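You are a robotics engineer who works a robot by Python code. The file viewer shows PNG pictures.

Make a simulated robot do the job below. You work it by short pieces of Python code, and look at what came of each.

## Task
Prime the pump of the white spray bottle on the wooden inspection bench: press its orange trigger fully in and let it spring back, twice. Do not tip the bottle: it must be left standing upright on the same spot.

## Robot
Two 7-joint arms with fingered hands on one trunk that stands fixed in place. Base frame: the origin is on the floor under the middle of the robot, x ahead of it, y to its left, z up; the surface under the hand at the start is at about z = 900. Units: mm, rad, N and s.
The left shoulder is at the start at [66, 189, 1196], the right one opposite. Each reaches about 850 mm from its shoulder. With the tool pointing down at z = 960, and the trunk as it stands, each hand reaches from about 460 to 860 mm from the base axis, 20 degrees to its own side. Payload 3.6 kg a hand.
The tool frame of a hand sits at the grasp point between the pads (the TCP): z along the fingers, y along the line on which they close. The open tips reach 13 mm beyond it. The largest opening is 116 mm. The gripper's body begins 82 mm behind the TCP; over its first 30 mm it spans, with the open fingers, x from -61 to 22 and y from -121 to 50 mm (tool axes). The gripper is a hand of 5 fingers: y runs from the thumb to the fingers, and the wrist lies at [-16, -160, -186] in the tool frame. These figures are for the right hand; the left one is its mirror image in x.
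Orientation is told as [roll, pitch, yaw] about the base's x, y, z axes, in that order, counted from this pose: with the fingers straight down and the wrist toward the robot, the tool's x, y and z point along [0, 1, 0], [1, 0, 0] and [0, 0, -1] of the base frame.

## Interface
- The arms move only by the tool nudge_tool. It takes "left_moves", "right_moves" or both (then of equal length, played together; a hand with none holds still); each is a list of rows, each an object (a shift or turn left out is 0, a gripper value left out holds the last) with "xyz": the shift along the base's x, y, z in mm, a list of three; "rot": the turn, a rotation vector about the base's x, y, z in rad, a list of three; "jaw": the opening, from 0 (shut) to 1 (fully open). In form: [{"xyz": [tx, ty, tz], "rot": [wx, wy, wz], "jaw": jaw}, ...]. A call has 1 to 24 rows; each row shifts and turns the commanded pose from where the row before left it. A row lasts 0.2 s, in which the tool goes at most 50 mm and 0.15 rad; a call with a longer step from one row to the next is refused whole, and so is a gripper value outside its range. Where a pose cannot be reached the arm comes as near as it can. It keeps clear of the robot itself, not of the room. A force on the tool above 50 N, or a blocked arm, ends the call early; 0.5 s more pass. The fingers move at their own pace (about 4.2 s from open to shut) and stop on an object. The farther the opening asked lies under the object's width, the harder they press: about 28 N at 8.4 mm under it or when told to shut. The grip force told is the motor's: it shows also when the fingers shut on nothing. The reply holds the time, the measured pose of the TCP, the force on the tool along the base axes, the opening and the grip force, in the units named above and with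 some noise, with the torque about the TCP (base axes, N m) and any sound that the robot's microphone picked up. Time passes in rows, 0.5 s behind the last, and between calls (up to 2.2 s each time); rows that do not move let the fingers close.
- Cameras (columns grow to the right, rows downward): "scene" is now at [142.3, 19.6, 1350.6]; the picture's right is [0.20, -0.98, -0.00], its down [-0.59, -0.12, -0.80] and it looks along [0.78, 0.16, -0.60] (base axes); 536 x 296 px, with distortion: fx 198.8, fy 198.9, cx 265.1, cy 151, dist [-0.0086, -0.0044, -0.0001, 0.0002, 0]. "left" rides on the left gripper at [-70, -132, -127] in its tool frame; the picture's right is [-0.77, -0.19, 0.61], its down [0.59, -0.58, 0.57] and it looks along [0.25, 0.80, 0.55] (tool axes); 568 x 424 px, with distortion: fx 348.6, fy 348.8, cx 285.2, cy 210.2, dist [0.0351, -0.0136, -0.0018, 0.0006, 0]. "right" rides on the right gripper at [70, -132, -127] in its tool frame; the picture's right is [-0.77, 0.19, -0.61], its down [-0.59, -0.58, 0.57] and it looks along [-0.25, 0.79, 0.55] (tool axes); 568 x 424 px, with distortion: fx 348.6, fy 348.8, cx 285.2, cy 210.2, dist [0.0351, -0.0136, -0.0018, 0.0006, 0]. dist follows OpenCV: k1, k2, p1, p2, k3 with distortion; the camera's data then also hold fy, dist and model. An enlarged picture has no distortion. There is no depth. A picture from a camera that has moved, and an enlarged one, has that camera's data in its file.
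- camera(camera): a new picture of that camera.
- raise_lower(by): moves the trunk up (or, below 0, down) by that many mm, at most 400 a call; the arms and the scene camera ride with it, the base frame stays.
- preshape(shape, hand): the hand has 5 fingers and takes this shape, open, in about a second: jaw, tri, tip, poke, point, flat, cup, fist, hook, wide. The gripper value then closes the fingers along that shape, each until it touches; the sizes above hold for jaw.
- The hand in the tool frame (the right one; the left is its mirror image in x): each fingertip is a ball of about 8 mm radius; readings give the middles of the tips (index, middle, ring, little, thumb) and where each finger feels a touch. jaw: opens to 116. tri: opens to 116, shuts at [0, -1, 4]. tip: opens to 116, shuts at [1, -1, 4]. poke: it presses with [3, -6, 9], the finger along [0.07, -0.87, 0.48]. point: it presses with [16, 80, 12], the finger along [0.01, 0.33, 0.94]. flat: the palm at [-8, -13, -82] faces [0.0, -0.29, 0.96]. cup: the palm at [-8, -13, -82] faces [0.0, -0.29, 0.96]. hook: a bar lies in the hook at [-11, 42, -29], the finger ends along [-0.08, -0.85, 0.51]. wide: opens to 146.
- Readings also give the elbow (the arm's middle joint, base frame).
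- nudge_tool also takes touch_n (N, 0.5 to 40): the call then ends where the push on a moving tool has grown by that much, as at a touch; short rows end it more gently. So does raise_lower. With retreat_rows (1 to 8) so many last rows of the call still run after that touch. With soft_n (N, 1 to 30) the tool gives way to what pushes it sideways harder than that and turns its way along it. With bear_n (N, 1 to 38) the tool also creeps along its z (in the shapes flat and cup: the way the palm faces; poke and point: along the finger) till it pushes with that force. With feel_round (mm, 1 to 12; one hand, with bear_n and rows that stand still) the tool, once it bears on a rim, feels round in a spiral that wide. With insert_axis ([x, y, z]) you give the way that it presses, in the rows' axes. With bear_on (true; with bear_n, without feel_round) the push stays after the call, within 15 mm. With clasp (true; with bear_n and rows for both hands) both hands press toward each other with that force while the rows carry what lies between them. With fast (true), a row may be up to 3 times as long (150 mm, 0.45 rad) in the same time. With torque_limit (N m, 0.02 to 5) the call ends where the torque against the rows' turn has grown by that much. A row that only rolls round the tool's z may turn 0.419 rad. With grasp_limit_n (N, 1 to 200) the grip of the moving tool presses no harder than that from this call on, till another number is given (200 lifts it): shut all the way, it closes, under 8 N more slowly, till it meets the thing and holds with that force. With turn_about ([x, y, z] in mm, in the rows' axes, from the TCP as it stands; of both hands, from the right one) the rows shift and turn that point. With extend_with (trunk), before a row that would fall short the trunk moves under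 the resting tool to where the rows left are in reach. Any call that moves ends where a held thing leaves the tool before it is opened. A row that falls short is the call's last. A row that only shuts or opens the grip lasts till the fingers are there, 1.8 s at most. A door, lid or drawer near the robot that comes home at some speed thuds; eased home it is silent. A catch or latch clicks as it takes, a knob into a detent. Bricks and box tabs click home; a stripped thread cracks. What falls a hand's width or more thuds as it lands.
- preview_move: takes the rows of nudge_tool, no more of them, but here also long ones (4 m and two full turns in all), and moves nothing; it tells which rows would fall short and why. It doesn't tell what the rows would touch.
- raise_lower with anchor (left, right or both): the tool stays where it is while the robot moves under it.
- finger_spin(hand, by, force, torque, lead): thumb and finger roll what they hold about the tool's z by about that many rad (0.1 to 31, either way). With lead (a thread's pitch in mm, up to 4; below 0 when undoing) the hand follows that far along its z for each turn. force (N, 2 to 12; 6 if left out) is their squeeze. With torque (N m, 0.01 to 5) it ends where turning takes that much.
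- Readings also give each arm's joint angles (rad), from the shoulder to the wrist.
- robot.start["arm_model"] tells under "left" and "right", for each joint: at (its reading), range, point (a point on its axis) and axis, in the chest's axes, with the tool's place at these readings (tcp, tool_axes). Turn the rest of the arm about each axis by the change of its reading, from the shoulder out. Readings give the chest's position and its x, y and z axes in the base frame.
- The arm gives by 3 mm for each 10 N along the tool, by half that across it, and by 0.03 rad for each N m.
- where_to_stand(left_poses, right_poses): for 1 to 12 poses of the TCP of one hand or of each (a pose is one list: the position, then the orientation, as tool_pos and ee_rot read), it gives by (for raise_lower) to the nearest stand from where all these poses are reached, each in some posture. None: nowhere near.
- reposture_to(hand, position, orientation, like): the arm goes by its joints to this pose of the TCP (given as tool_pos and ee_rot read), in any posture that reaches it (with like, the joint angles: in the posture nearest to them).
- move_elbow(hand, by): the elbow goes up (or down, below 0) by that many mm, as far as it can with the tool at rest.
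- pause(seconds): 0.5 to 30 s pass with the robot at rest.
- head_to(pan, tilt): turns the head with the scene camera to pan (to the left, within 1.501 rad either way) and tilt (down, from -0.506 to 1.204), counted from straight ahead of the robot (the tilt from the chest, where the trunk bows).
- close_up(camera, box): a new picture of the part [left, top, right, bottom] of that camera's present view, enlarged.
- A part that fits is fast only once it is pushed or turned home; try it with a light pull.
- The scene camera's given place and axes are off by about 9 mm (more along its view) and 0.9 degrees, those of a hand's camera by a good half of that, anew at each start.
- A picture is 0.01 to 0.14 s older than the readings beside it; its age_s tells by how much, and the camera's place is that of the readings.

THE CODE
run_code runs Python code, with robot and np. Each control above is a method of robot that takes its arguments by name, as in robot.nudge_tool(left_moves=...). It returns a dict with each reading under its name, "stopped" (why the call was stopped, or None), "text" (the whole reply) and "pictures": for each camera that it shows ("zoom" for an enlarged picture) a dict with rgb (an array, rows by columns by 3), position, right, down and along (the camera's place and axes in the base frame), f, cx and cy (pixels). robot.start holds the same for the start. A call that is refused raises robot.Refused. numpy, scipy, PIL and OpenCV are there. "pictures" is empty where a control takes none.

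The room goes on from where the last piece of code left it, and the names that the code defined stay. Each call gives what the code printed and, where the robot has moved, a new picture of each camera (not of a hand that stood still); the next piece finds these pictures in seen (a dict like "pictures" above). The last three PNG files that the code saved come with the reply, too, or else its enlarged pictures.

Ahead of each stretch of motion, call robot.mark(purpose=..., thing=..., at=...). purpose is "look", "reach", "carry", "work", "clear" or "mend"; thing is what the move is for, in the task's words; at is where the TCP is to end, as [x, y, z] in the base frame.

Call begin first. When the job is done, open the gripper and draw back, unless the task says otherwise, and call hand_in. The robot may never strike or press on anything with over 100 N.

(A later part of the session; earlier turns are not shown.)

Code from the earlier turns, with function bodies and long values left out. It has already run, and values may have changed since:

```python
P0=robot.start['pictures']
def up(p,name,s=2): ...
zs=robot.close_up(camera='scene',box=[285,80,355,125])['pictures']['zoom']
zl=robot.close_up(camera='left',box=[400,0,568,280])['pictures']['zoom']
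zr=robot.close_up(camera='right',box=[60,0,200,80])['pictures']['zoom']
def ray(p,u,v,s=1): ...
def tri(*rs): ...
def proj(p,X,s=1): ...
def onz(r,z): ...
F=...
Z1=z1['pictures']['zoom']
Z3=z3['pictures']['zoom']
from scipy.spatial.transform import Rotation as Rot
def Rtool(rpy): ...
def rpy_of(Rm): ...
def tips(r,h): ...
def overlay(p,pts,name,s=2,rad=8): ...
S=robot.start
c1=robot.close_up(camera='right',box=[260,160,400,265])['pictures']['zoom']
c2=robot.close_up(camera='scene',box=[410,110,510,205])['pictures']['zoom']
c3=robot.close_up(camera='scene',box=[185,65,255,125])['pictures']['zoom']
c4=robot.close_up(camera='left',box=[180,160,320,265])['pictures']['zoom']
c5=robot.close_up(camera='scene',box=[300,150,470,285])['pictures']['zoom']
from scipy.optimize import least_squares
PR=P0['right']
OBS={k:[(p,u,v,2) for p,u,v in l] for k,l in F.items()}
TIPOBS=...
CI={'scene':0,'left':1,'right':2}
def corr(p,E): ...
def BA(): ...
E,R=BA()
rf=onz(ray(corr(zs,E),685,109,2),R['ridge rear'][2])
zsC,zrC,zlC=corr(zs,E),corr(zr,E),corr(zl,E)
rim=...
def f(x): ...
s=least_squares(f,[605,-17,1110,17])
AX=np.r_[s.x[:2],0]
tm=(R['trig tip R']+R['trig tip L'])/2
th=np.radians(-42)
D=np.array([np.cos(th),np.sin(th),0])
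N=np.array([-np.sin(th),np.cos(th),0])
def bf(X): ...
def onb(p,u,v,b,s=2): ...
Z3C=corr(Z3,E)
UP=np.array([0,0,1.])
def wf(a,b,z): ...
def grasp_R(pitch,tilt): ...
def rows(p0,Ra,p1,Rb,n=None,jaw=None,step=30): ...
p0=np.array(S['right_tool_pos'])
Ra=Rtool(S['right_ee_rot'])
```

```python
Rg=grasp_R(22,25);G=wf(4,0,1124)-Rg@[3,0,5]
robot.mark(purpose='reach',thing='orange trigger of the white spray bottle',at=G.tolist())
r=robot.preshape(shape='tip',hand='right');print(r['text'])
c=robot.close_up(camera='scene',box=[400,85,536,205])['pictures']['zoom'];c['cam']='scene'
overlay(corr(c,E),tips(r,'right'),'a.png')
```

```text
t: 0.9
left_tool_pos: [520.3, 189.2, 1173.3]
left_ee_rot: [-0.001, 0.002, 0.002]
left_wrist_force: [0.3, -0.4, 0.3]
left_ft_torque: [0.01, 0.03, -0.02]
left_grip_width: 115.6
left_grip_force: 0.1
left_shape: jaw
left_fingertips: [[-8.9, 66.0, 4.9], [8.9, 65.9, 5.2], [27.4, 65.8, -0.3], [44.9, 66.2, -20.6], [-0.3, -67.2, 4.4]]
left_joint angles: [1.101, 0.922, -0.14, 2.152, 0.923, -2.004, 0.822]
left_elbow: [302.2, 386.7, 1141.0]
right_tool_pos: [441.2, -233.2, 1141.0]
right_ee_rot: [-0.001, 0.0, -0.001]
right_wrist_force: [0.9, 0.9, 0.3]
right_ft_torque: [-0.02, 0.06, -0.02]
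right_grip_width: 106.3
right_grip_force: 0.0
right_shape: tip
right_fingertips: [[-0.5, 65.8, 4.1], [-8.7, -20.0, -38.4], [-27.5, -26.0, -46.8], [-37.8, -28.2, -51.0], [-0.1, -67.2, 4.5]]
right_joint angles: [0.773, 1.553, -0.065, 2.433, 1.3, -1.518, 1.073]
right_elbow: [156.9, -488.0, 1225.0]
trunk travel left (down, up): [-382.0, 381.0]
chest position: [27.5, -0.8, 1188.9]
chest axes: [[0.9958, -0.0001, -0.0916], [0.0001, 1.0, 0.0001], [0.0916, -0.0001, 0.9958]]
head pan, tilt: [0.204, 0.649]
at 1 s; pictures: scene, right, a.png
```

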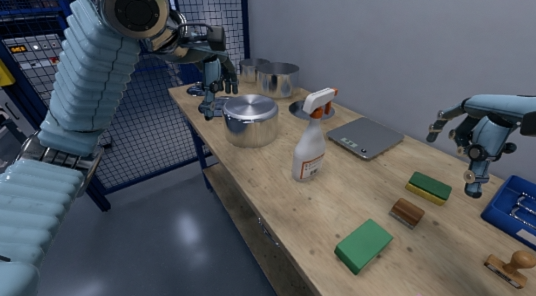

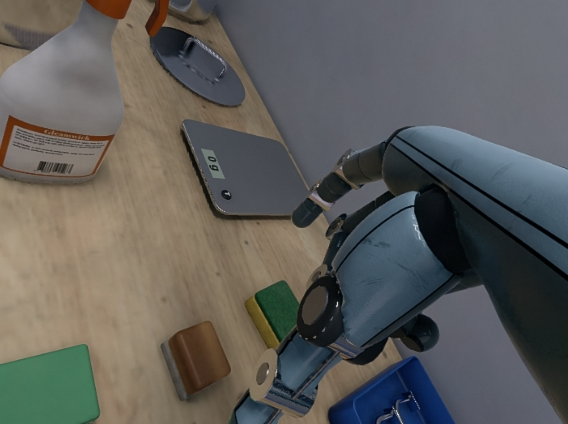

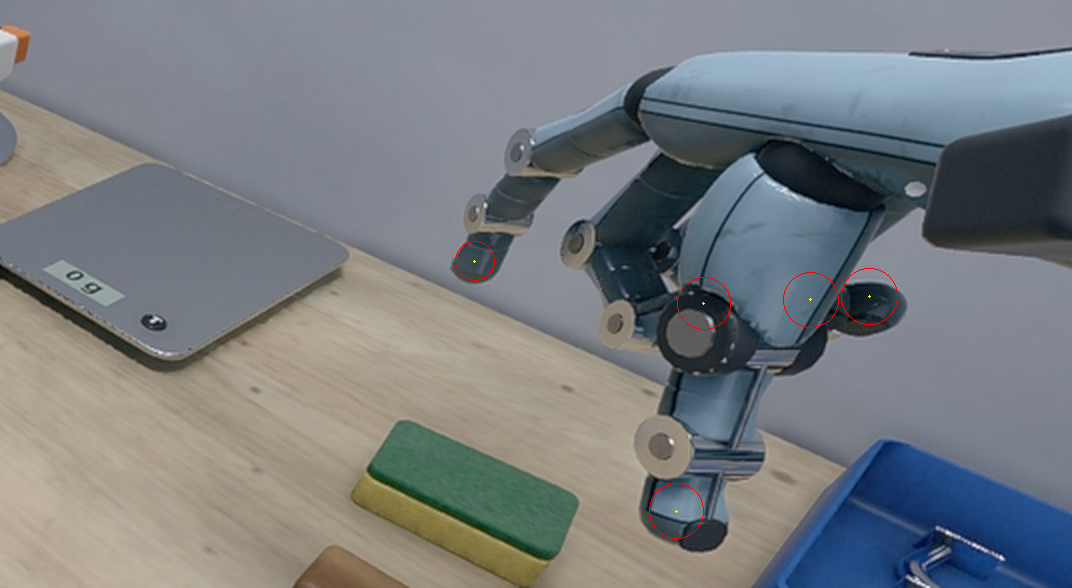

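```python
cC=corr(c,E);p0=np.array(r['right_tool_pos']);Ra=Rtool(r['right_ee_rot'])
def ontool(p,u,v,x):
    o,d=ray(p,u,v,2);o=Ra.T@(o-p0);d=Ra.T@d;return o+d*(x-o[0])/d[0]
print('mid DIP',ontool(cC,615,323,0),'PIP',ontool(cC,575,243,0),'idx DIP',ontool(cC,474,213,9),'PIP',ontool(cC,516,151,11),'thumb IP',ontool(cC,661,446,12),'MP',ontool(cC,688,333,15))
def show(r):
    print('t',r['t'],'stop',r['stopped'],'pos',r['right_tool_pos'],r['right_ee_rot'],'F',r['right_wrist_force'],'T',r['right_ft_torque'],'w',r['right_grip_width'],'gf',r['right_grip_force'])
    T=tips(r,'right');print(' tips',r['right_fingertips'][0],r['right_fingertips'][4],'bottle frame idx',bf(T[0]),'thumb',bf(T[4]))
    for k in r:
        if k not in S and k!='pictures': print(' ',k,r[k])
def smooth(p0,Ra,p1,Rb,n,jaw=None):
    rv=Rot.from_matrix(Rb@Ra.T).as_rotvec();dp=np.array(p1)-np.array(p0)
    s=np.diff((1-np.cos(np.linspace(0,np.pi,n+1)))/2)
    return [dict(xyz=(dp*k).tolist(),rot=(rv*k).tolist(),**({} if jaw is None else {'jaw':jaw})) for k in s]
Rg=grasp_R(22,25);G=wf(4.5,0,1126)-Rg@[0,0,6];pre=G-55*Rg[:,2]
mv=smooth(p0,Ra,pre,Rg,18,jaw=1.0)
print(robot.preview_move(right_moves=mv)['text'])
r=robot.nudge_tool(right_moves=mv);show(r);print(r['right_joint angles'],r['right_elbow'])
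cmd=pre.copy()
```

```text
mid DIP [  0.   -8.5 -20.9] PIP [  0.   25.8 -30. ] idx DIP [  9.   66.7 -16.8] PIP [ 11.   60.9 -46.5] thumb IP [ 12.  -62.1 -15.1] MP [ 15.  -48.5 -45.5]
every row is in reach
right fingertips at the last pose, as now bent (base frame): [[633.0, -110.0, 1123.0], [546.0, -92.0, 1166.0], [530.0, -96.0, 1156.0], [518.0, -103.0, 1152.0], [542.0, -28.0, 1173.0]]
t 5.1 stop None pos [586.4, -71.5, 1150.9] [1.137, 0.381, -0.728] F [0.6, -0.7, -0.2] T [0.0, -0.03, 0.01] w 115.9 gf 0.1
 tips [-0.5, 65.8, 4.1] [-0.1, -67.2, 4.5] bottle frame idx [  74.1  -51.2 1124.4] thumb [ -49.2  -51.3 1174. ]
  right joints allow a turn about the tool's z of [1.047, -6.283]
[1.061, 0.771, -0.469, 2.196, 0.56, -1.752, 2.461] [320.7, -347.9, 1102.1]
at 5 s; pictures: scene, right
```

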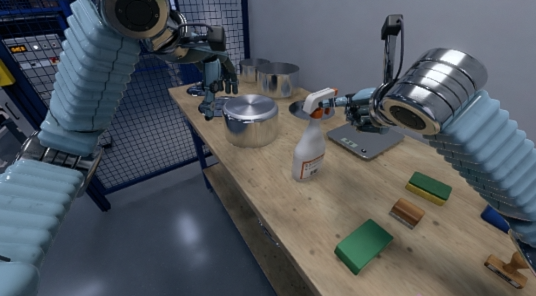

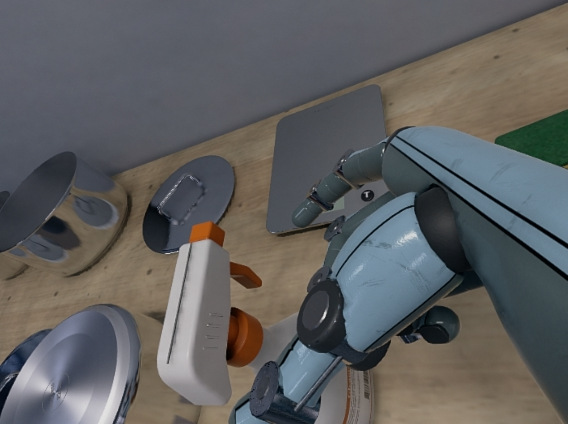

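```python
def cu(cam,box):
    c=robot.close_up(camera=cam,box=box)['pictures']['zoom'];c['cam']=cam;return c
r1=r
d1=cu('right',[130,210,330,420]);d2=cu('scene',[285,75,375,130]);d3=cu('left',[400,0,568,280])
pts=[R[k] for k in F]+[rf]
overlay(corr(d1,E),pts,'a.png',rad=1);overlay(corr(d2,E),pts+list(tips(r,'right')[[0,4]]),'b.png',rad=1);overlay(corr(d3,E),pts,'c.png',rad=1)
```

```text
at 5 s; pictures: a.png, b.png, c.png
```

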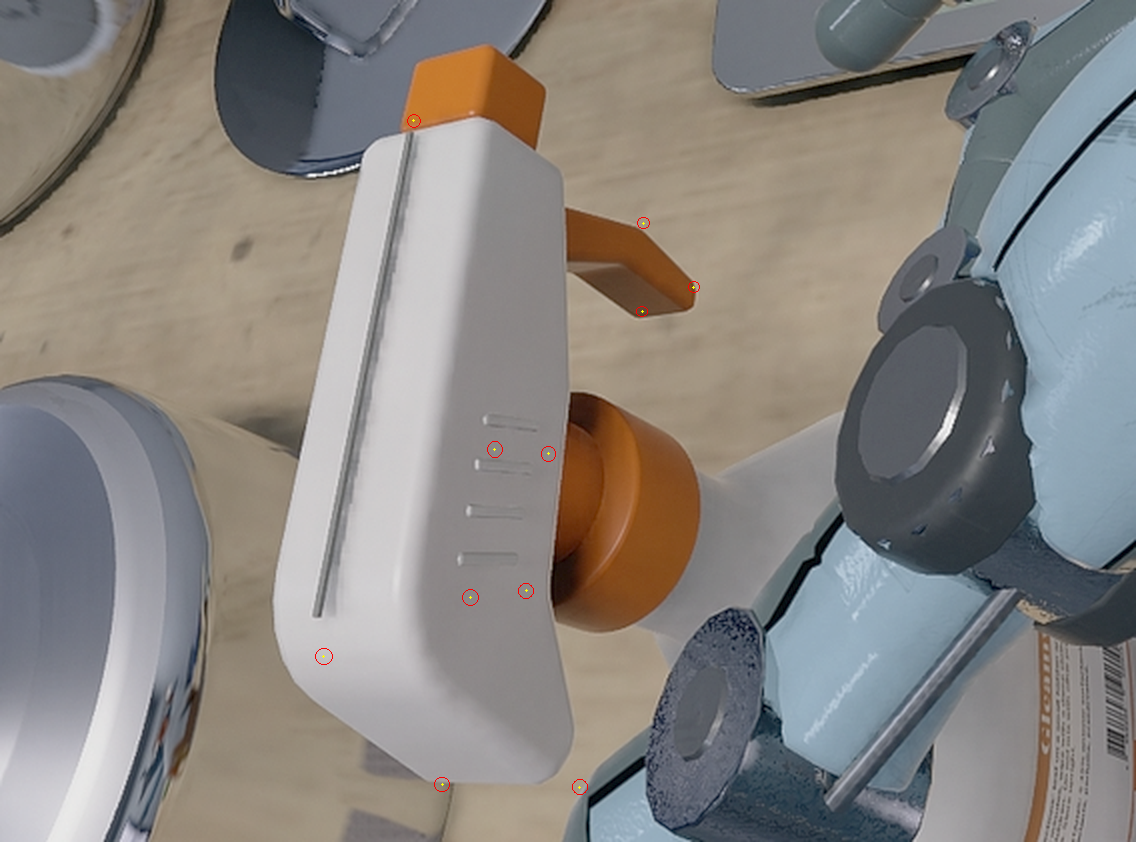

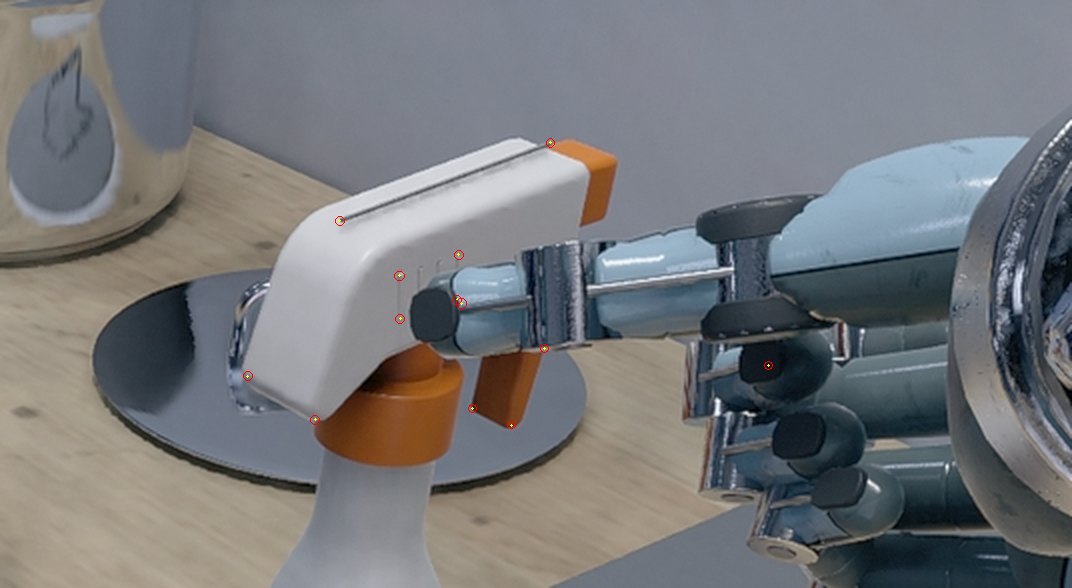

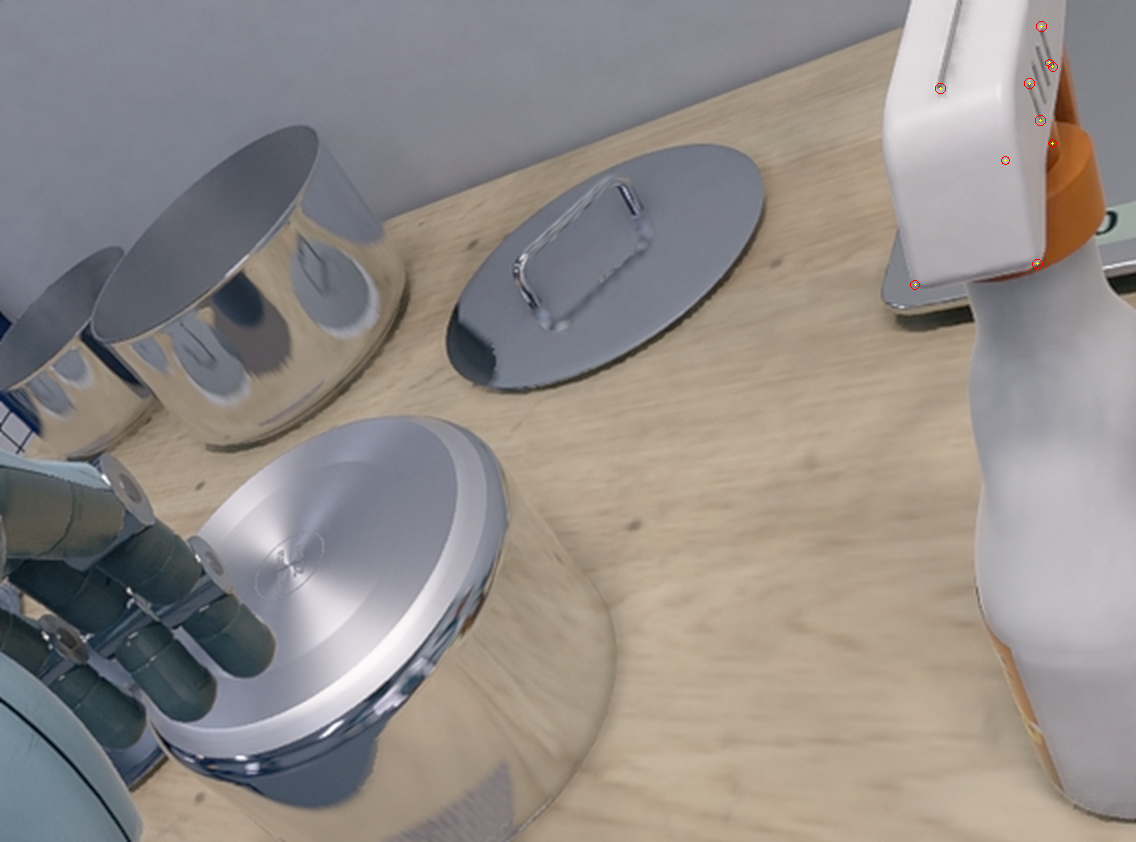

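```python
PR1=seen['right'];PR1['cam']='right'
for k,uv in {'ridge rear':(317,616),'v1t':(459,558),'v1b':(517,559),'v4t':(485,420),'v4b':(537,425),'trig tip R':(695,297),'trig tip L':(640,318),'trig knee Rfront':(641,228),'k1':(241,249)}.items(): OBS[k].append((d1,*uv,2))
OBS['ridge front']=[(zs,685,109,2),(d1,409,133,2)]
OBS['noz']=[(zs,767,127,2),(d1,492,44,2)]
OBS['T'].append((PR1,367.5,195.5,1));OBS['pot'].append((PR1,55,392,1))
del OBS['lab2']
E,R=BA()
for k in R: print(k,R[k],bf(R[k]),tri(*[ray(corr(p,E),u,v,s) for p,u,v,s in OBS[k]])[1])
zsC,zrC,zlC,d1C=corr(zs,E),corr(zr,E),corr(zl,E),corr(d1,E)
rim=[(zsC,rim[0][1]),(zrC,rim[1][1]),(zlC,rim[2][1]),(d1C,[(690,460),(700,505),(692,560),(668,600),(630,626)])]
s=least_squares(f,[605,-17,1110,17]);print(s.x,s.fun)
print(np.degrees(np.arctan2(*(R['ridge front']-R['ridge rear'])[[1,0]])))
```

```text
233.19821634589405 [[ 7.4  6.1 -5.5 -6.7 -3.9  2.2]
 [ 1.2 -8.3 -7.6  0.2 -4.4 -7.7]
 [-2.8 -1.6  6.5  7.9  6.7 -8.1]] [  0.   -0.1 904.5]
ridge rear [ 597.2   -3.7 1167.7] [ -23.4    2.7 1167.7] [0.2, 0.2, 0.0]
rear bot R [ 583.    -4.1 1126.4] [ -33.7   -7.2 1126.4] [0.2, 0.2]
rear bot L [ 598.6   12.2 1128.1] [ -33.    15.4 1128.1] [0.4, 0.4]
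trig tip R [ 639.3  -54.9 1101.6] [  42.1   -7.3 1101.6] [0.4, 0.5, 0.4]
trig tip L [ 644.5  -45.1 1102.8] [  39.4    3.5 1102.8] [0.4, 0.1, 0.3]
trig knee Rfront [ 641.7  -58.7 1121.9] [  46.5   -8.5 1121.9] [0.4, 0.4, 0.2]
v1t [ 594.8  -18.2 1157.3] [ -15.6   -9.7 1157.3] [0.4, 0.5, 0.2]
v1b [ 596.5  -19.9 1146.3] [ -13.2   -9.9 1146.3] [0.1, 0.1, 0.1]
v4t [ 607.   -30.9 1158. ] [   2.  -11. 1158.] [0.2, 0.2, 0.1]
v4b [ 609.2  -32.6 1146.4] [   4.8  -10.8 1146.4] [0.2, 0.1, 0.1]
T [ 744.6 -213.2  925.2] [226.2 -54.4 925.2] [0.3, 0.5, 0.6]
k1 [950.6 -85.4 904.6] [293.8 178.4 904.6] [56.0, 18.1, 46.7]
k2 [1010.4  110.7  904.5] [207.1 364.2 904.5] [0.1, 0.1]
k3 [ 706.4 -279.5  904.6] [ 242.3 -129.3  904.6] [0.1, 0.1]
k4 [ 623.6 -259.9  904.5] [ 167.6 -170.1  904.5] [0.1, 0.1]
k5 [ 548.6 -216.7  904.5] [  82.9 -188.2  904.5] [0.5, 0.5]
k6 [1223.1   14.1  904.5] [429.8 434.7 904.5] [0.9, 0.9]
g1 [ 457.  -175.5  933.8] [ -12.7 -218.8  933.8] [0.1, 0.1]
g2 [ 415.8 -216.3  933.3] [ -16.  -276.7  933.3] [0.1, 0.1]
lab1 [569.4  -3.4 987.3] [-44.3 -15.8 987.3] [0.2, 0.2]
pot [ 822.6  214.8 1025.5] [  -2.2  315.8 1025.5] [0.5, 0.4, 0.2]
ridge front [ 642.5  -50.1 1172.4] [  41.2   -1.6 1172.4] [0.1, 0.1]
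noz [ 648.6  -67.  1167.5] [  57.1  -10.1 1167.5] [0.2, 0.2]
[ 614.4  -21.2 1108.7   16.4] [ 0.1  0.8  0.7  0.2  0.2  0.3  0.  -0.1 -0.3 -0.4 -0.2 -0.2 -0.  -0.7
 -0.6 -0.3  0.2 -0.   0.3  0.2 -0.3]
-45.76764708520407
at 5 s; pictures: none, as the robot has not moved
```

```python
OBS['k1'].pop()
E,R=BA()
zsC,zrC,zlC,d1C=corr(zs,E),corr(zr,E),corr(zl,E),corr(d1,E)
rim=[(zsC,rim[0][1]),(zrC,rim[1][1]),(zlC,rim[2][1]),(d1C,rim[3][1])]
s=least_squares(f,[605,-17,1110,17]);print(s.x,s.fun)
tm=(R['trig tip R']+R['trig tip L'])/2;rm=(R['rear bot R']+R['rear bot L'])/2
print([np.degrees(np.arctan2(*v[[1,0]])) for v in (R['ridge front']-R['ridge rear'],tm-rm,R['v4t']-R['v1t'])])
AX=np.r_[s.x[:2],0];th=np.radians(-46);D=np.array([np.cos(th),np.sin(th),0]);N=np.array([-np.sin(th),np.cos(th),0])
for k in R: print(k,R[k],bf(R[k]),tri(*[ray(corr(p,E),u,v,s) for p,u,v,s in OBS[k]])[1])
for n,uv in dict(tipfront=(768,345),tipback=(725,340),kneefront=(860,212),kneeback=(802,168),topfront=(902,0),topback=(808,0)).items(): print(n,onb(zrC,*uv,-6.5))
for n,uv in dict(tipfront=(693,280),tipback=(690,308),kneefront=(641,228),kneeback=(622,263),topfront=(566,208),topback=(566,262)).items(): print(n,onb(d1C,*uv,-6.5))
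for uv in [(398,446),(410,395),(435,310),(455,255)]: print('rearR',onb(zsC,*uv,-12))
for uv in [(308,388),(330,315),(355,240),(385,200)]: print('rearL',onb(zsC,*uv,13))
```

```text
13.178401546413456 [[ 6.   4.4 -5.9 -9.5 -2.   5.6]
 [-0.1 -7.6 -7.1  2.6  0.5 -8. ]
 [-2.5 -3.1  6.   2.7  6.4 -9.7]] [ -0.1  -0.3 900.1]
[ 614.3  -21.4 1108.6   16.4] [ 0.2  0.8  0.6 -0.  -0.   0.1  0.1  0.  -0.2 -0.2 -0.  -0.1  0.  -0.9
 -0.7 -0.3  0.1 -0.1  0.4  0.4 -0.1]
[np.float64(-45.54680614501717), np.float64(-46.3430472781199), np.float64(-46.353206698830476)]
ridge rear [ 597.3   -3.8 1167.7] [ -24.5    0.  1167.7] [0.2, 0.2, 0.0]
rear bot R [ 582.6   -4.1 1126.7] [ -34.5  -10.7 1126.7] [0.1, 0.1]
rear bot L [ 598.2   12.2 1128.4] [ -35.3   11.8 1128.4] [0.4, 0.4]
trig tip R [ 639.4  -55.  1101.1] [  41.6   -5.3 1101.1] [0.4, 0.5, 0.3]
trig tip L [ 644.7  -45.2 1102.2] [  38.2    5.4 1102.2] [0.4, 0.2, 0.2]
trig knee Rfront [ 642.   -58.9 1121.5] [  46.2   -6.1 1121.5] [0.3, 0.3, 0.1]
v1t [ 594.8  -18.3 1157.3] [ -15.8  -11.9 1157.3] [0.3, 0.5, 0.2]
v1b [ 596.4  -20.  1146.3] [ -13.5  -11.9 1146.3] [0.0, 0.1, 0.2]
v4t [ 607.   -31.1 1158.1] [   1.9  -12.  1158.1] [0.1, 0.1, 0.1]
v4b [ 609.1  -32.8 1146.5] [   4.6  -11.7 1146.5] [0.2, 0.2, 0.1]
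T [ 745.8 -214.   922.6] [229.9 -39.2 922.6] [0.5, 0.4, 0.2]
k1 [957.8 -91.8 900.1] [289.2 198.2 900.1] [0.4, 0.4]
k2 [1014.4  110.7  900.1] [182.9 379.6 900.1] [0.5, 0.5]
k3 [ 709.5 -281.9  900.1] [ 253.5 -112.5  900.1] [0.3, 0.3]
k4 [ 626.1 -262.   900.1] [ 181.3 -158.6  900.1] [0.2, 0.2]
k5 [ 550.5 -218.   900.1] [  97.1 -182.5  900.1] [0.5, 0.5]
k6 [1230.1   10.6  900.1] [404.7 465.2 900.1] [0.0, 0.0]
g1 [ 457.  -175.7  932.1] [   1.7 -220.3  932.1] [0.1, 0.1]
g2 [ 415.6 -216.8  931.4] [   2.5 -278.6  931.4] [0.2, 0.2]
lab1 [569.8  -3.2 986.3] [-44.  -19.4 986.3] [0.0, 0.0]
pot [ 817.2  212.4 1028.5] [ -27.3  308.4 1028.5] [0.1, 0.3, 0.3]
ridge front [ 642.9  -50.3 1172.2] [  40.7    0.5 1172.2] [0.2, 0.2]
noz [ 649.2  -67.3 1167.2] [  57.2   -6.8 1167.2] [0.2, 0.2]
tipfront [  43.5   -6.5 1103.3]
tipback [  39.1   -6.5 1101.9]
kneefront [  45.9   -6.5 1121.9]
kneeback [  38.4   -6.5 1123.6]
topfront [  40.    -6.5 1144.4]
topback [  31.7   -6.5 1140. ]
tipfront [  43.5   -6.5 1104.1]
tipback [  38.2   -6.5 1104. ]
kneefront [  46.    -6.5 1122. ]
kneeback [  38.    -6.5 1125.8]
topfront [  40.7   -6.5 1142.6]
topback [  32.4   -6.5 1140.3]
rearR [ -35.7  -12.  1127.8]
rearR [ -34.5  -12.  1137.8]
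rearR [ -31.3  -12.  1153.6]
rearR [ -28.3  -12.  1163.3]
rearL [ -36.1   13.  1129.4]
rearL [ -32.7   13.  1143.5]
rearL [ -28.6   13.  1157.4]
rearL [ -22.3   13.  1163.7]
at 5 s; pictures: none, as the robot has not moved
```

```python
Rc=Rg.copy();Rg=grasp_R(19.5,25);G=wf(5.5,0,1125.8)-Rg@[0,0,5]
robot.mark(purpose='reach',thing='orange trigger of the white spray bottle',at=G.tolist())
mv=smooth(cmd,Rc,G,Rg,10)
for i,m in enumerate(mv): m['jaw']=1.0 if i<5 else 1-(i-4)/5*(1-96/116)
r=robot.nudge_tool(right_moves=mv,touch_n=4);show(r);cmd=G.copy()
def look(r):
    a=cu('right',[170,190,370,400]);b=cu('scene',[270,75,370,190]);c=cu('left',[400,0,568,280])
    pts=[R[k] for k in F]+[R['ridge front']]+list(tips(r,'right')[[0,4]])
    for p,n in((a,'a'),(b,'b'),(c,'c')): overlay(corr(p,E),pts,n+'.png',rad=1)
    return a,b,c
L0=look(r)
```

```text
t 8.2 stop None pos [615.2, -30.2, 1127.4] [1.137, 0.337, -0.797] F [-0.8, 0.1, -0.4] T [-0.01, 0.02, -0.02] w 98.9 gf 7.0
 tips [-0.1, 54.6, 5.8] [-0.6, -56.3, 6.2] bottle frame idx [  57.6    0.1 1107. ] thumb [ -47.3   -0.4 1143. ]
  right joints allow a turn about the tool's z of [1.047, -1.571]
at 8 s; pictures: scene, right, a.png, b.png, c.png
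```

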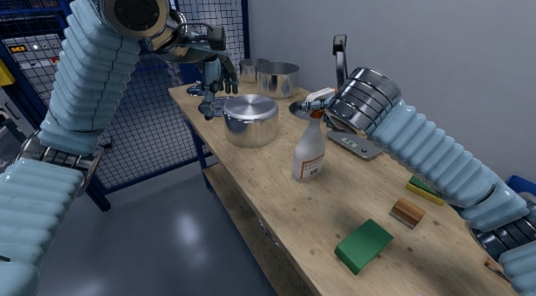

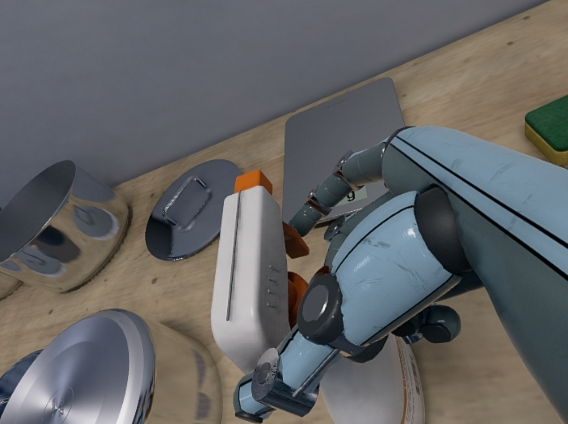

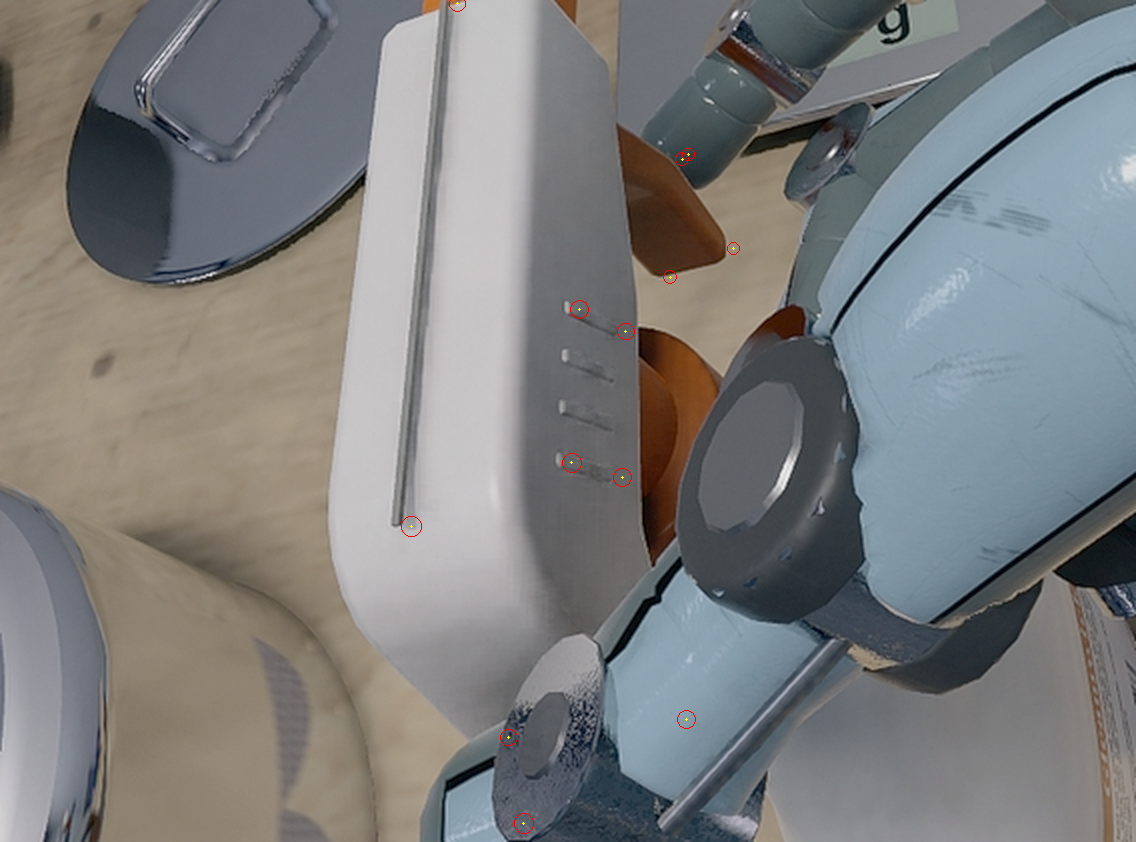

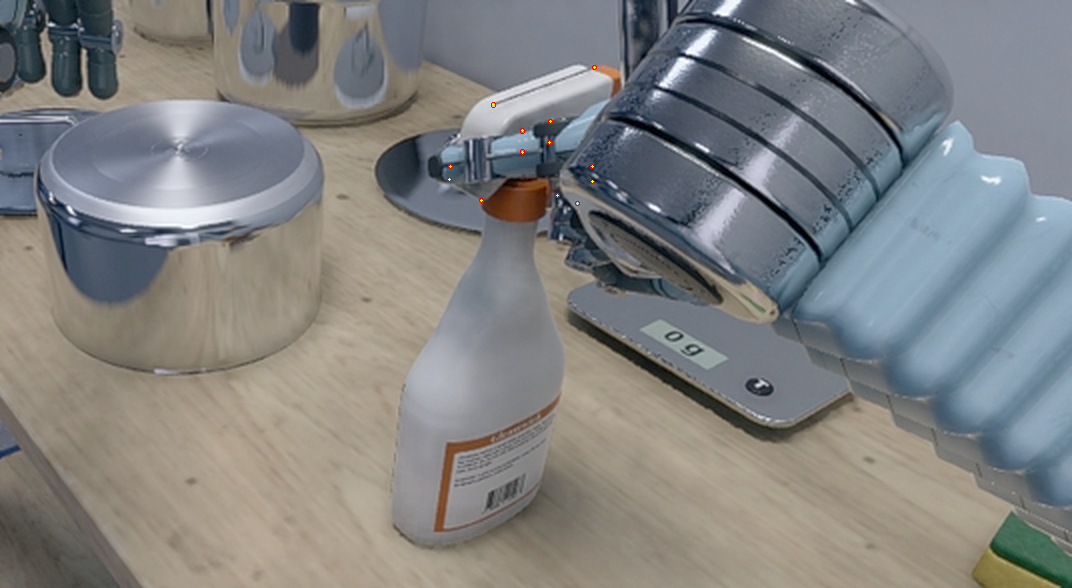

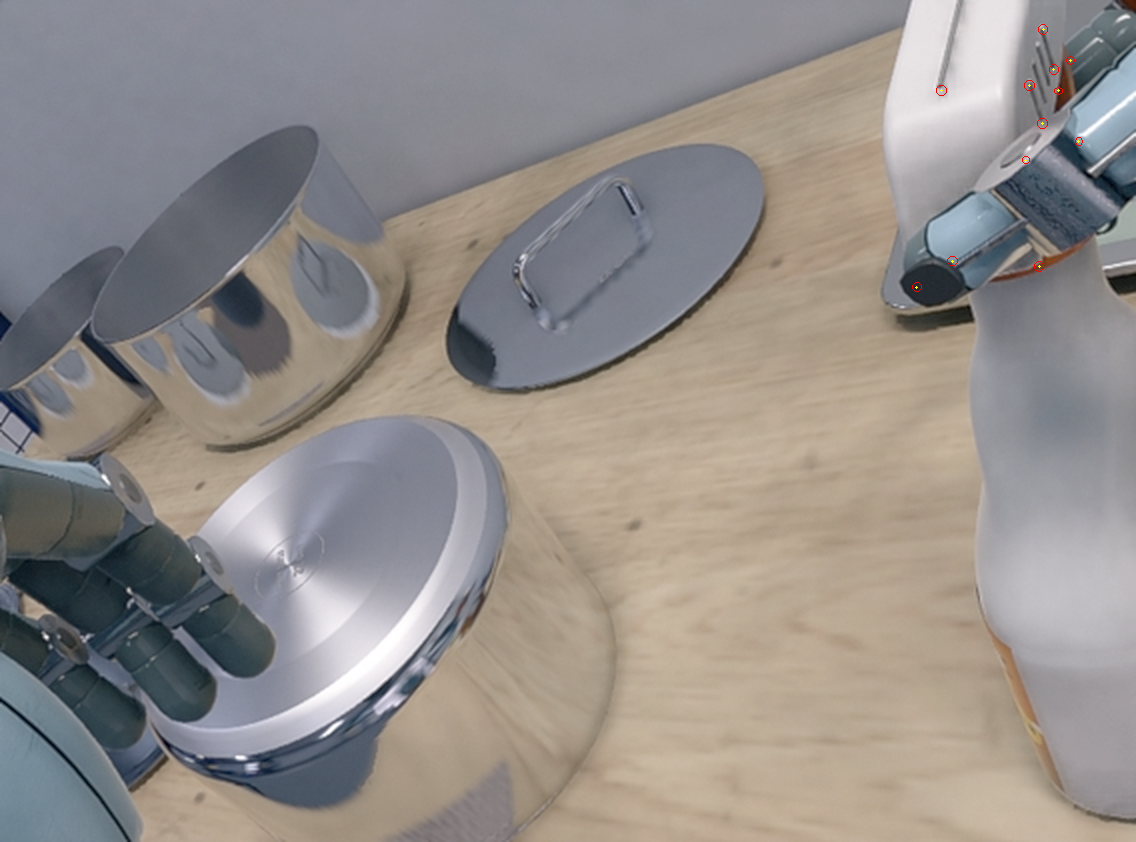

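```python
robot.mark(purpose='work',thing='orange trigger of the white spray bottle',at=(cmd-8*D).tolist())
Rc=Rg.copy();YAW=Rot.from_euler('z',1.5,degrees=True).as_matrix()
Rg=YAW@grasp_R(19.5,25);G=wf(5.0,-0.7,1125.8)-Rg@[0,0,6.5]
mv=rows(cmd,Rc,G,Rg,n=4)
for m,w in zip(mv,[92.5,89,85.5,82]): m['jaw']=w/116
r=robot.nudge_tool(right_moves=mv+[{},{}]);show(r);cmd=G.copy();print(r['text'])
L1=look(r)
```

```text
t 10.1 stop None pos [613.7, -32.2, 1126.0] [1.137, 0.337, -0.781] F [-0.4, -2.0, -0.3] T [0.01, -0.01, -0.02] w 74.1 gf 0.0
 tips [1.4, 39.4, 5.8] [0.2, -47.2, 4.9] bottle frame idx [  44.    -1.3 1111.9] thumb [ -37.9   -4.4 1139.8]
  left_mean force [-0.07, -0.13, -0.05]
  right_mean force [-1.04, 0.45, 0.85]
  right_touch [[0.0, 32.7, 7.8], None, None, None, None]
  right joints allow a turn about the tool's z of [1.047, -1.396]
t: 10.1
left_tool_pos: [520.9, 188.7, 1174.2]
left_ee_rot: [-0.001, 0.002, 0.002]
left_wrist_force: [-0.1, 0.8, -0.3]
left_mean force: [-0.07, -0.13, -0.05]
left_ft_torque: [-0.01, 0.0, -0.04]
left_grip_width: 115.6
left_grip_force: 0.2
left_shape: jaw
left_fingertips: [[-8.9, 66.0, 4.9], [8.9, 65.9, 5.2], [27.4, 65.8, -0.3], [44.9, 66.2, -20.6], [-0.3, -67.2, 4.4]]
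left_joint angles: [1.103, 0.922, -0.14, 2.15, 0.923, -2.004, 0.822]
left_elbow: [305.7, 386.9, 1143.5]
right_tool_pos: [613.7, -32.2, 1126.0]
right_ee_rot: [1.137, 0.337, -0.781]
right_wrist_force: [-0.4, -2.0, -0.3]
right_mean force: [-1.04, 0.45, 0.85]
right_ft_torque: [0.01, -0.01, -0.02]
right_grip_width: 74.1
right_grip_force: 0.0
right_shape: tip
right_fingertips: [[1.4, 39.4, 5.8], [-7.6, -20.4, -49.9], [-25.4, -25.9, -59.2], [-37.6, -27.2, -68.0], [0.2, -47.2, 4.9]]
right_touch: [[0.0, 32.7, 7.8], -, -, -, -]
right_joint angles: [1.126, 0.653, -0.637, 2.072, 0.377, -1.742, 2.522]
right_elbow: [335.7, -308.1, 1094.0]
right joints allow a turn about the tool's z of: [1.047, -1.396]
trunk travel left (down, up): [-382.0, 381.0]
chest position: [26.8, -0.8, 1188.4]
chest axes: [[0.9957, -0.0002, -0.0923], [0.0003, 1.0, 0.0001], [0.0923, -0.0002, 0.9957]]
head pan, tilt: [0.204, 0.649]
at 10 s; pictures: scene, right, a.png, b.png, c.png
```

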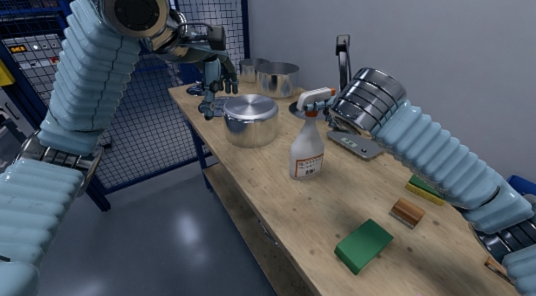

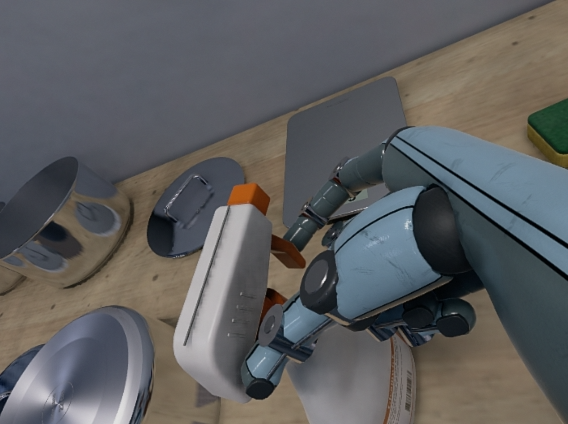

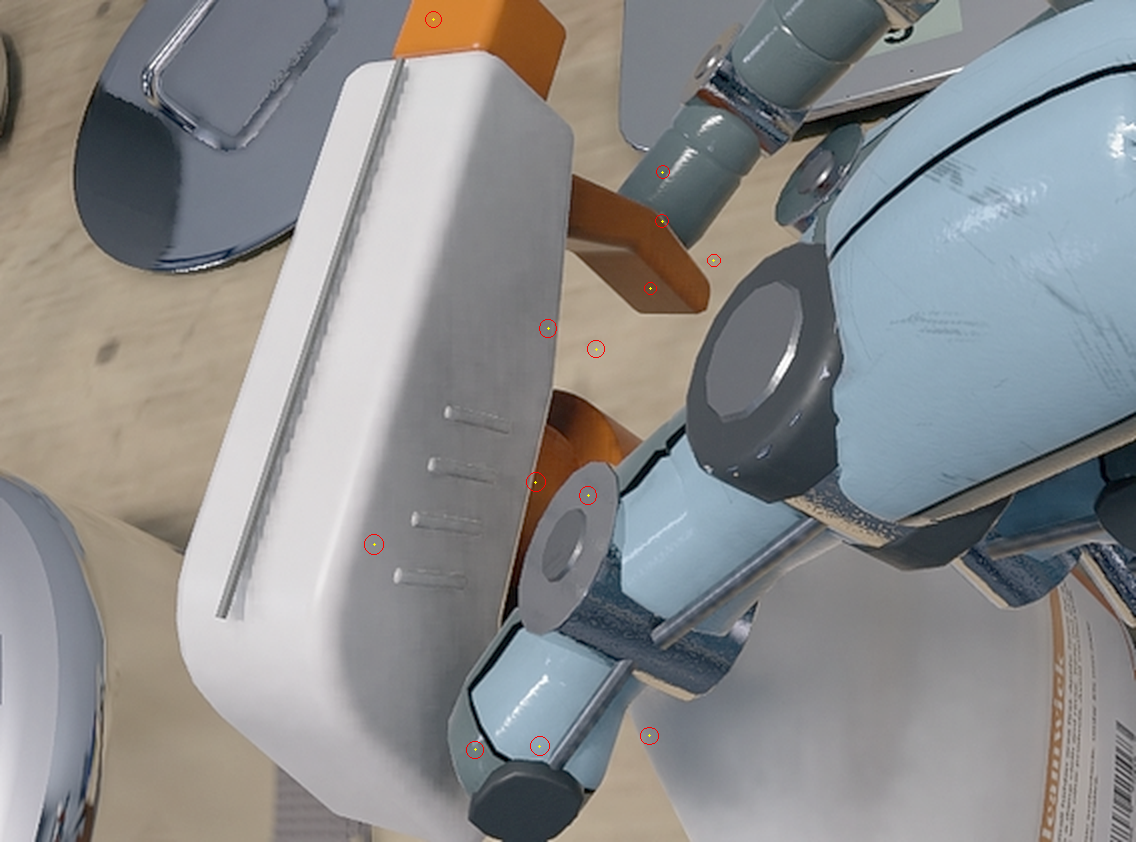

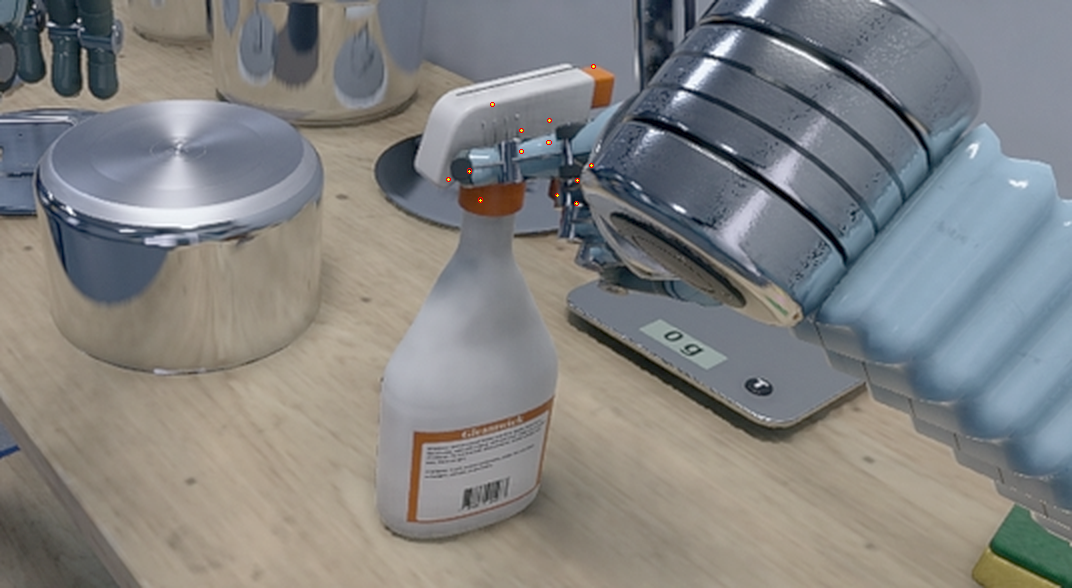

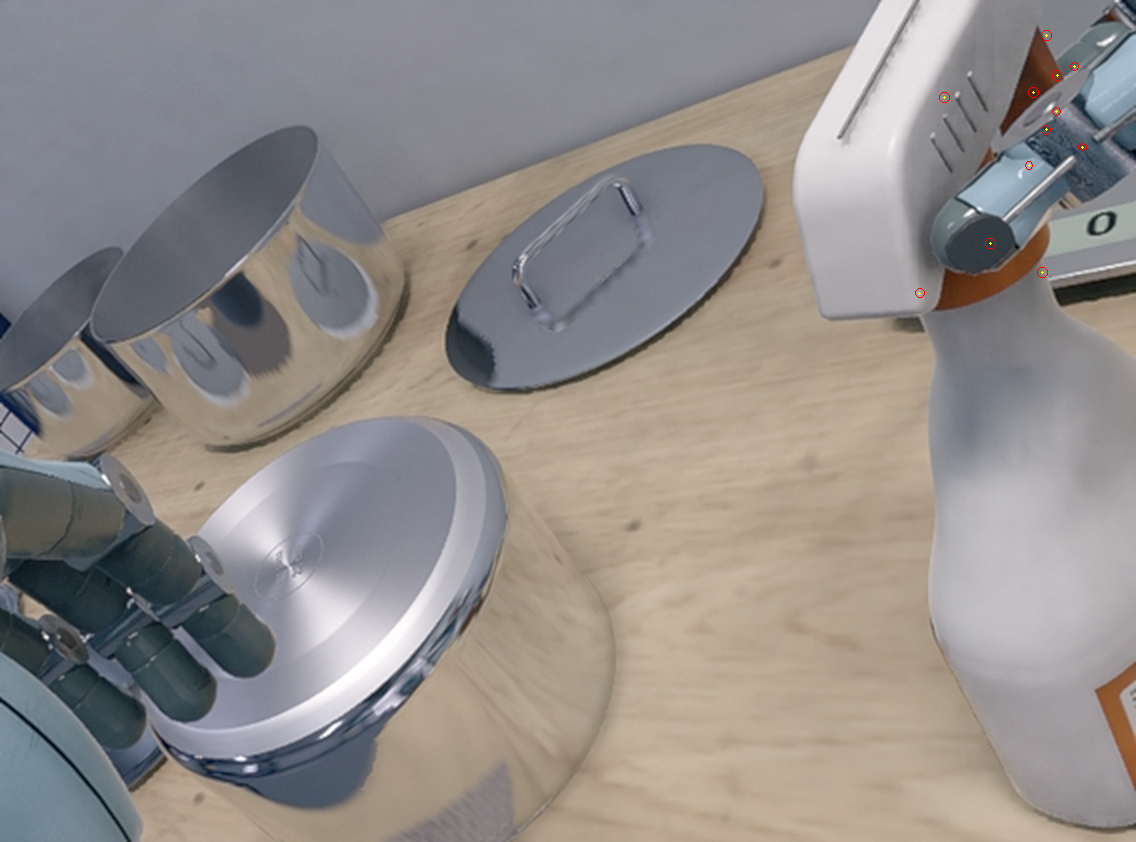

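```python
M={k:bf(R[k]) for k in list(F)+['ridge front','noz','lab1']}
AX0,D0,N0,th0=AX.copy(),D.copy(),N.copy(),th
def fitpose(obs,x0=None,free=True):
    def Xw(x,k):
        Rm=Rot.from_euler('z',x[3],degrees=True).as_matrix()@Rot.from_euler('xy',x[4:6],degrees=True).as_matrix()
        return x[:3]+Rm@(M[k]-[0,0,900])
    def res(x):
        out=[(proj(corr(p,E),Xw(x,k),2)[0]-[u,v])/(p['f']*2)*np.linalg.norm(Xw(x,k)-p['position']) for k,p,u,v in obs]
        out.append(np.array([x[2]-900,x[4],x[5]])*(0.01 if free else 100))
        return np.concatenate(out)
    s=least_squares(res,x0 if x0 is not None else [*AX0[:2],900,-46,0,0],loss='soft_l1');print('pose',s.x,'res',s.fun);return s.x
a,b,c=L1
obs=[('ridge rear',a,222,616),('ridge front',a,399,61),('v1t',a,396,576),('v1b',a,467,582),('v4t',a,446,411),('v4b',a,510,426),('trig tip L',a,642,313),('trig tip R',a,709,297),('trig knee Rfront',a,655,212),
('ridge rear',c,840,138),('v1t',c,933,135),('v1b',c,951,171),('v4t',c,970,73),('v4b',c,986,110),('rear bot L',c,822,318),('rear bot R',c,935,312),('lab1',c,1096,690),
('ridge rear',b,456,95),('lab1',b,414,433),('noz',b,614,71)]
x1=fitpose(obs);x1u=fitpose(obs,free=False)
e1=cu('scene',[280,150,340,190]);up(e1,'a.png')
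e2=cu('right',[200,300,340,424]);up(e2,'b.png')
e3=cu('left',[470,20,568,130]);up(e3,'c.png')
```

```text
pose [613.6 -17.3 901.9 -59.7  -1.9  -1.1] res [-0.5 -0.1 -0.3  0.  -0.4 -0.2 -0.9 -0.1 -0.5  0.2 -0.8  0.  -0.4  0.1
 -0.5  0.3 -0.2  0.   0.3  0.5  0.2  1.   0.8  0.3  0.2  0.7  1.   0.4
  1.9 -0.8 -0.9 -0.   0.3  0.5  0.7 -1.3  0.8 -2.7  1.   1.2  0.  -0.
 -0. ]
pose [619.9  -9.4 900.  -57.9  -0.   -0. ] res [ 1.2 -1.6  0.2  0.1  0.9 -1.7 -0.1 -1.4  0.4 -0.8 -0.4 -0.8 -2.9  0.8
 -3.1  0.9 -2.   0.6  1.8  0.4  1.   1.4  0.9  1.   0.4  1.8  0.3  1.8
  1.4 -0.5 -1.1  0.2 -7.8  1.2  2.1 -0.3 -2.9 -4.4  0.3  3.3  0.  -0.1
 -0.1]
at 10 s; pictures: a.png, b.png, c.png
```

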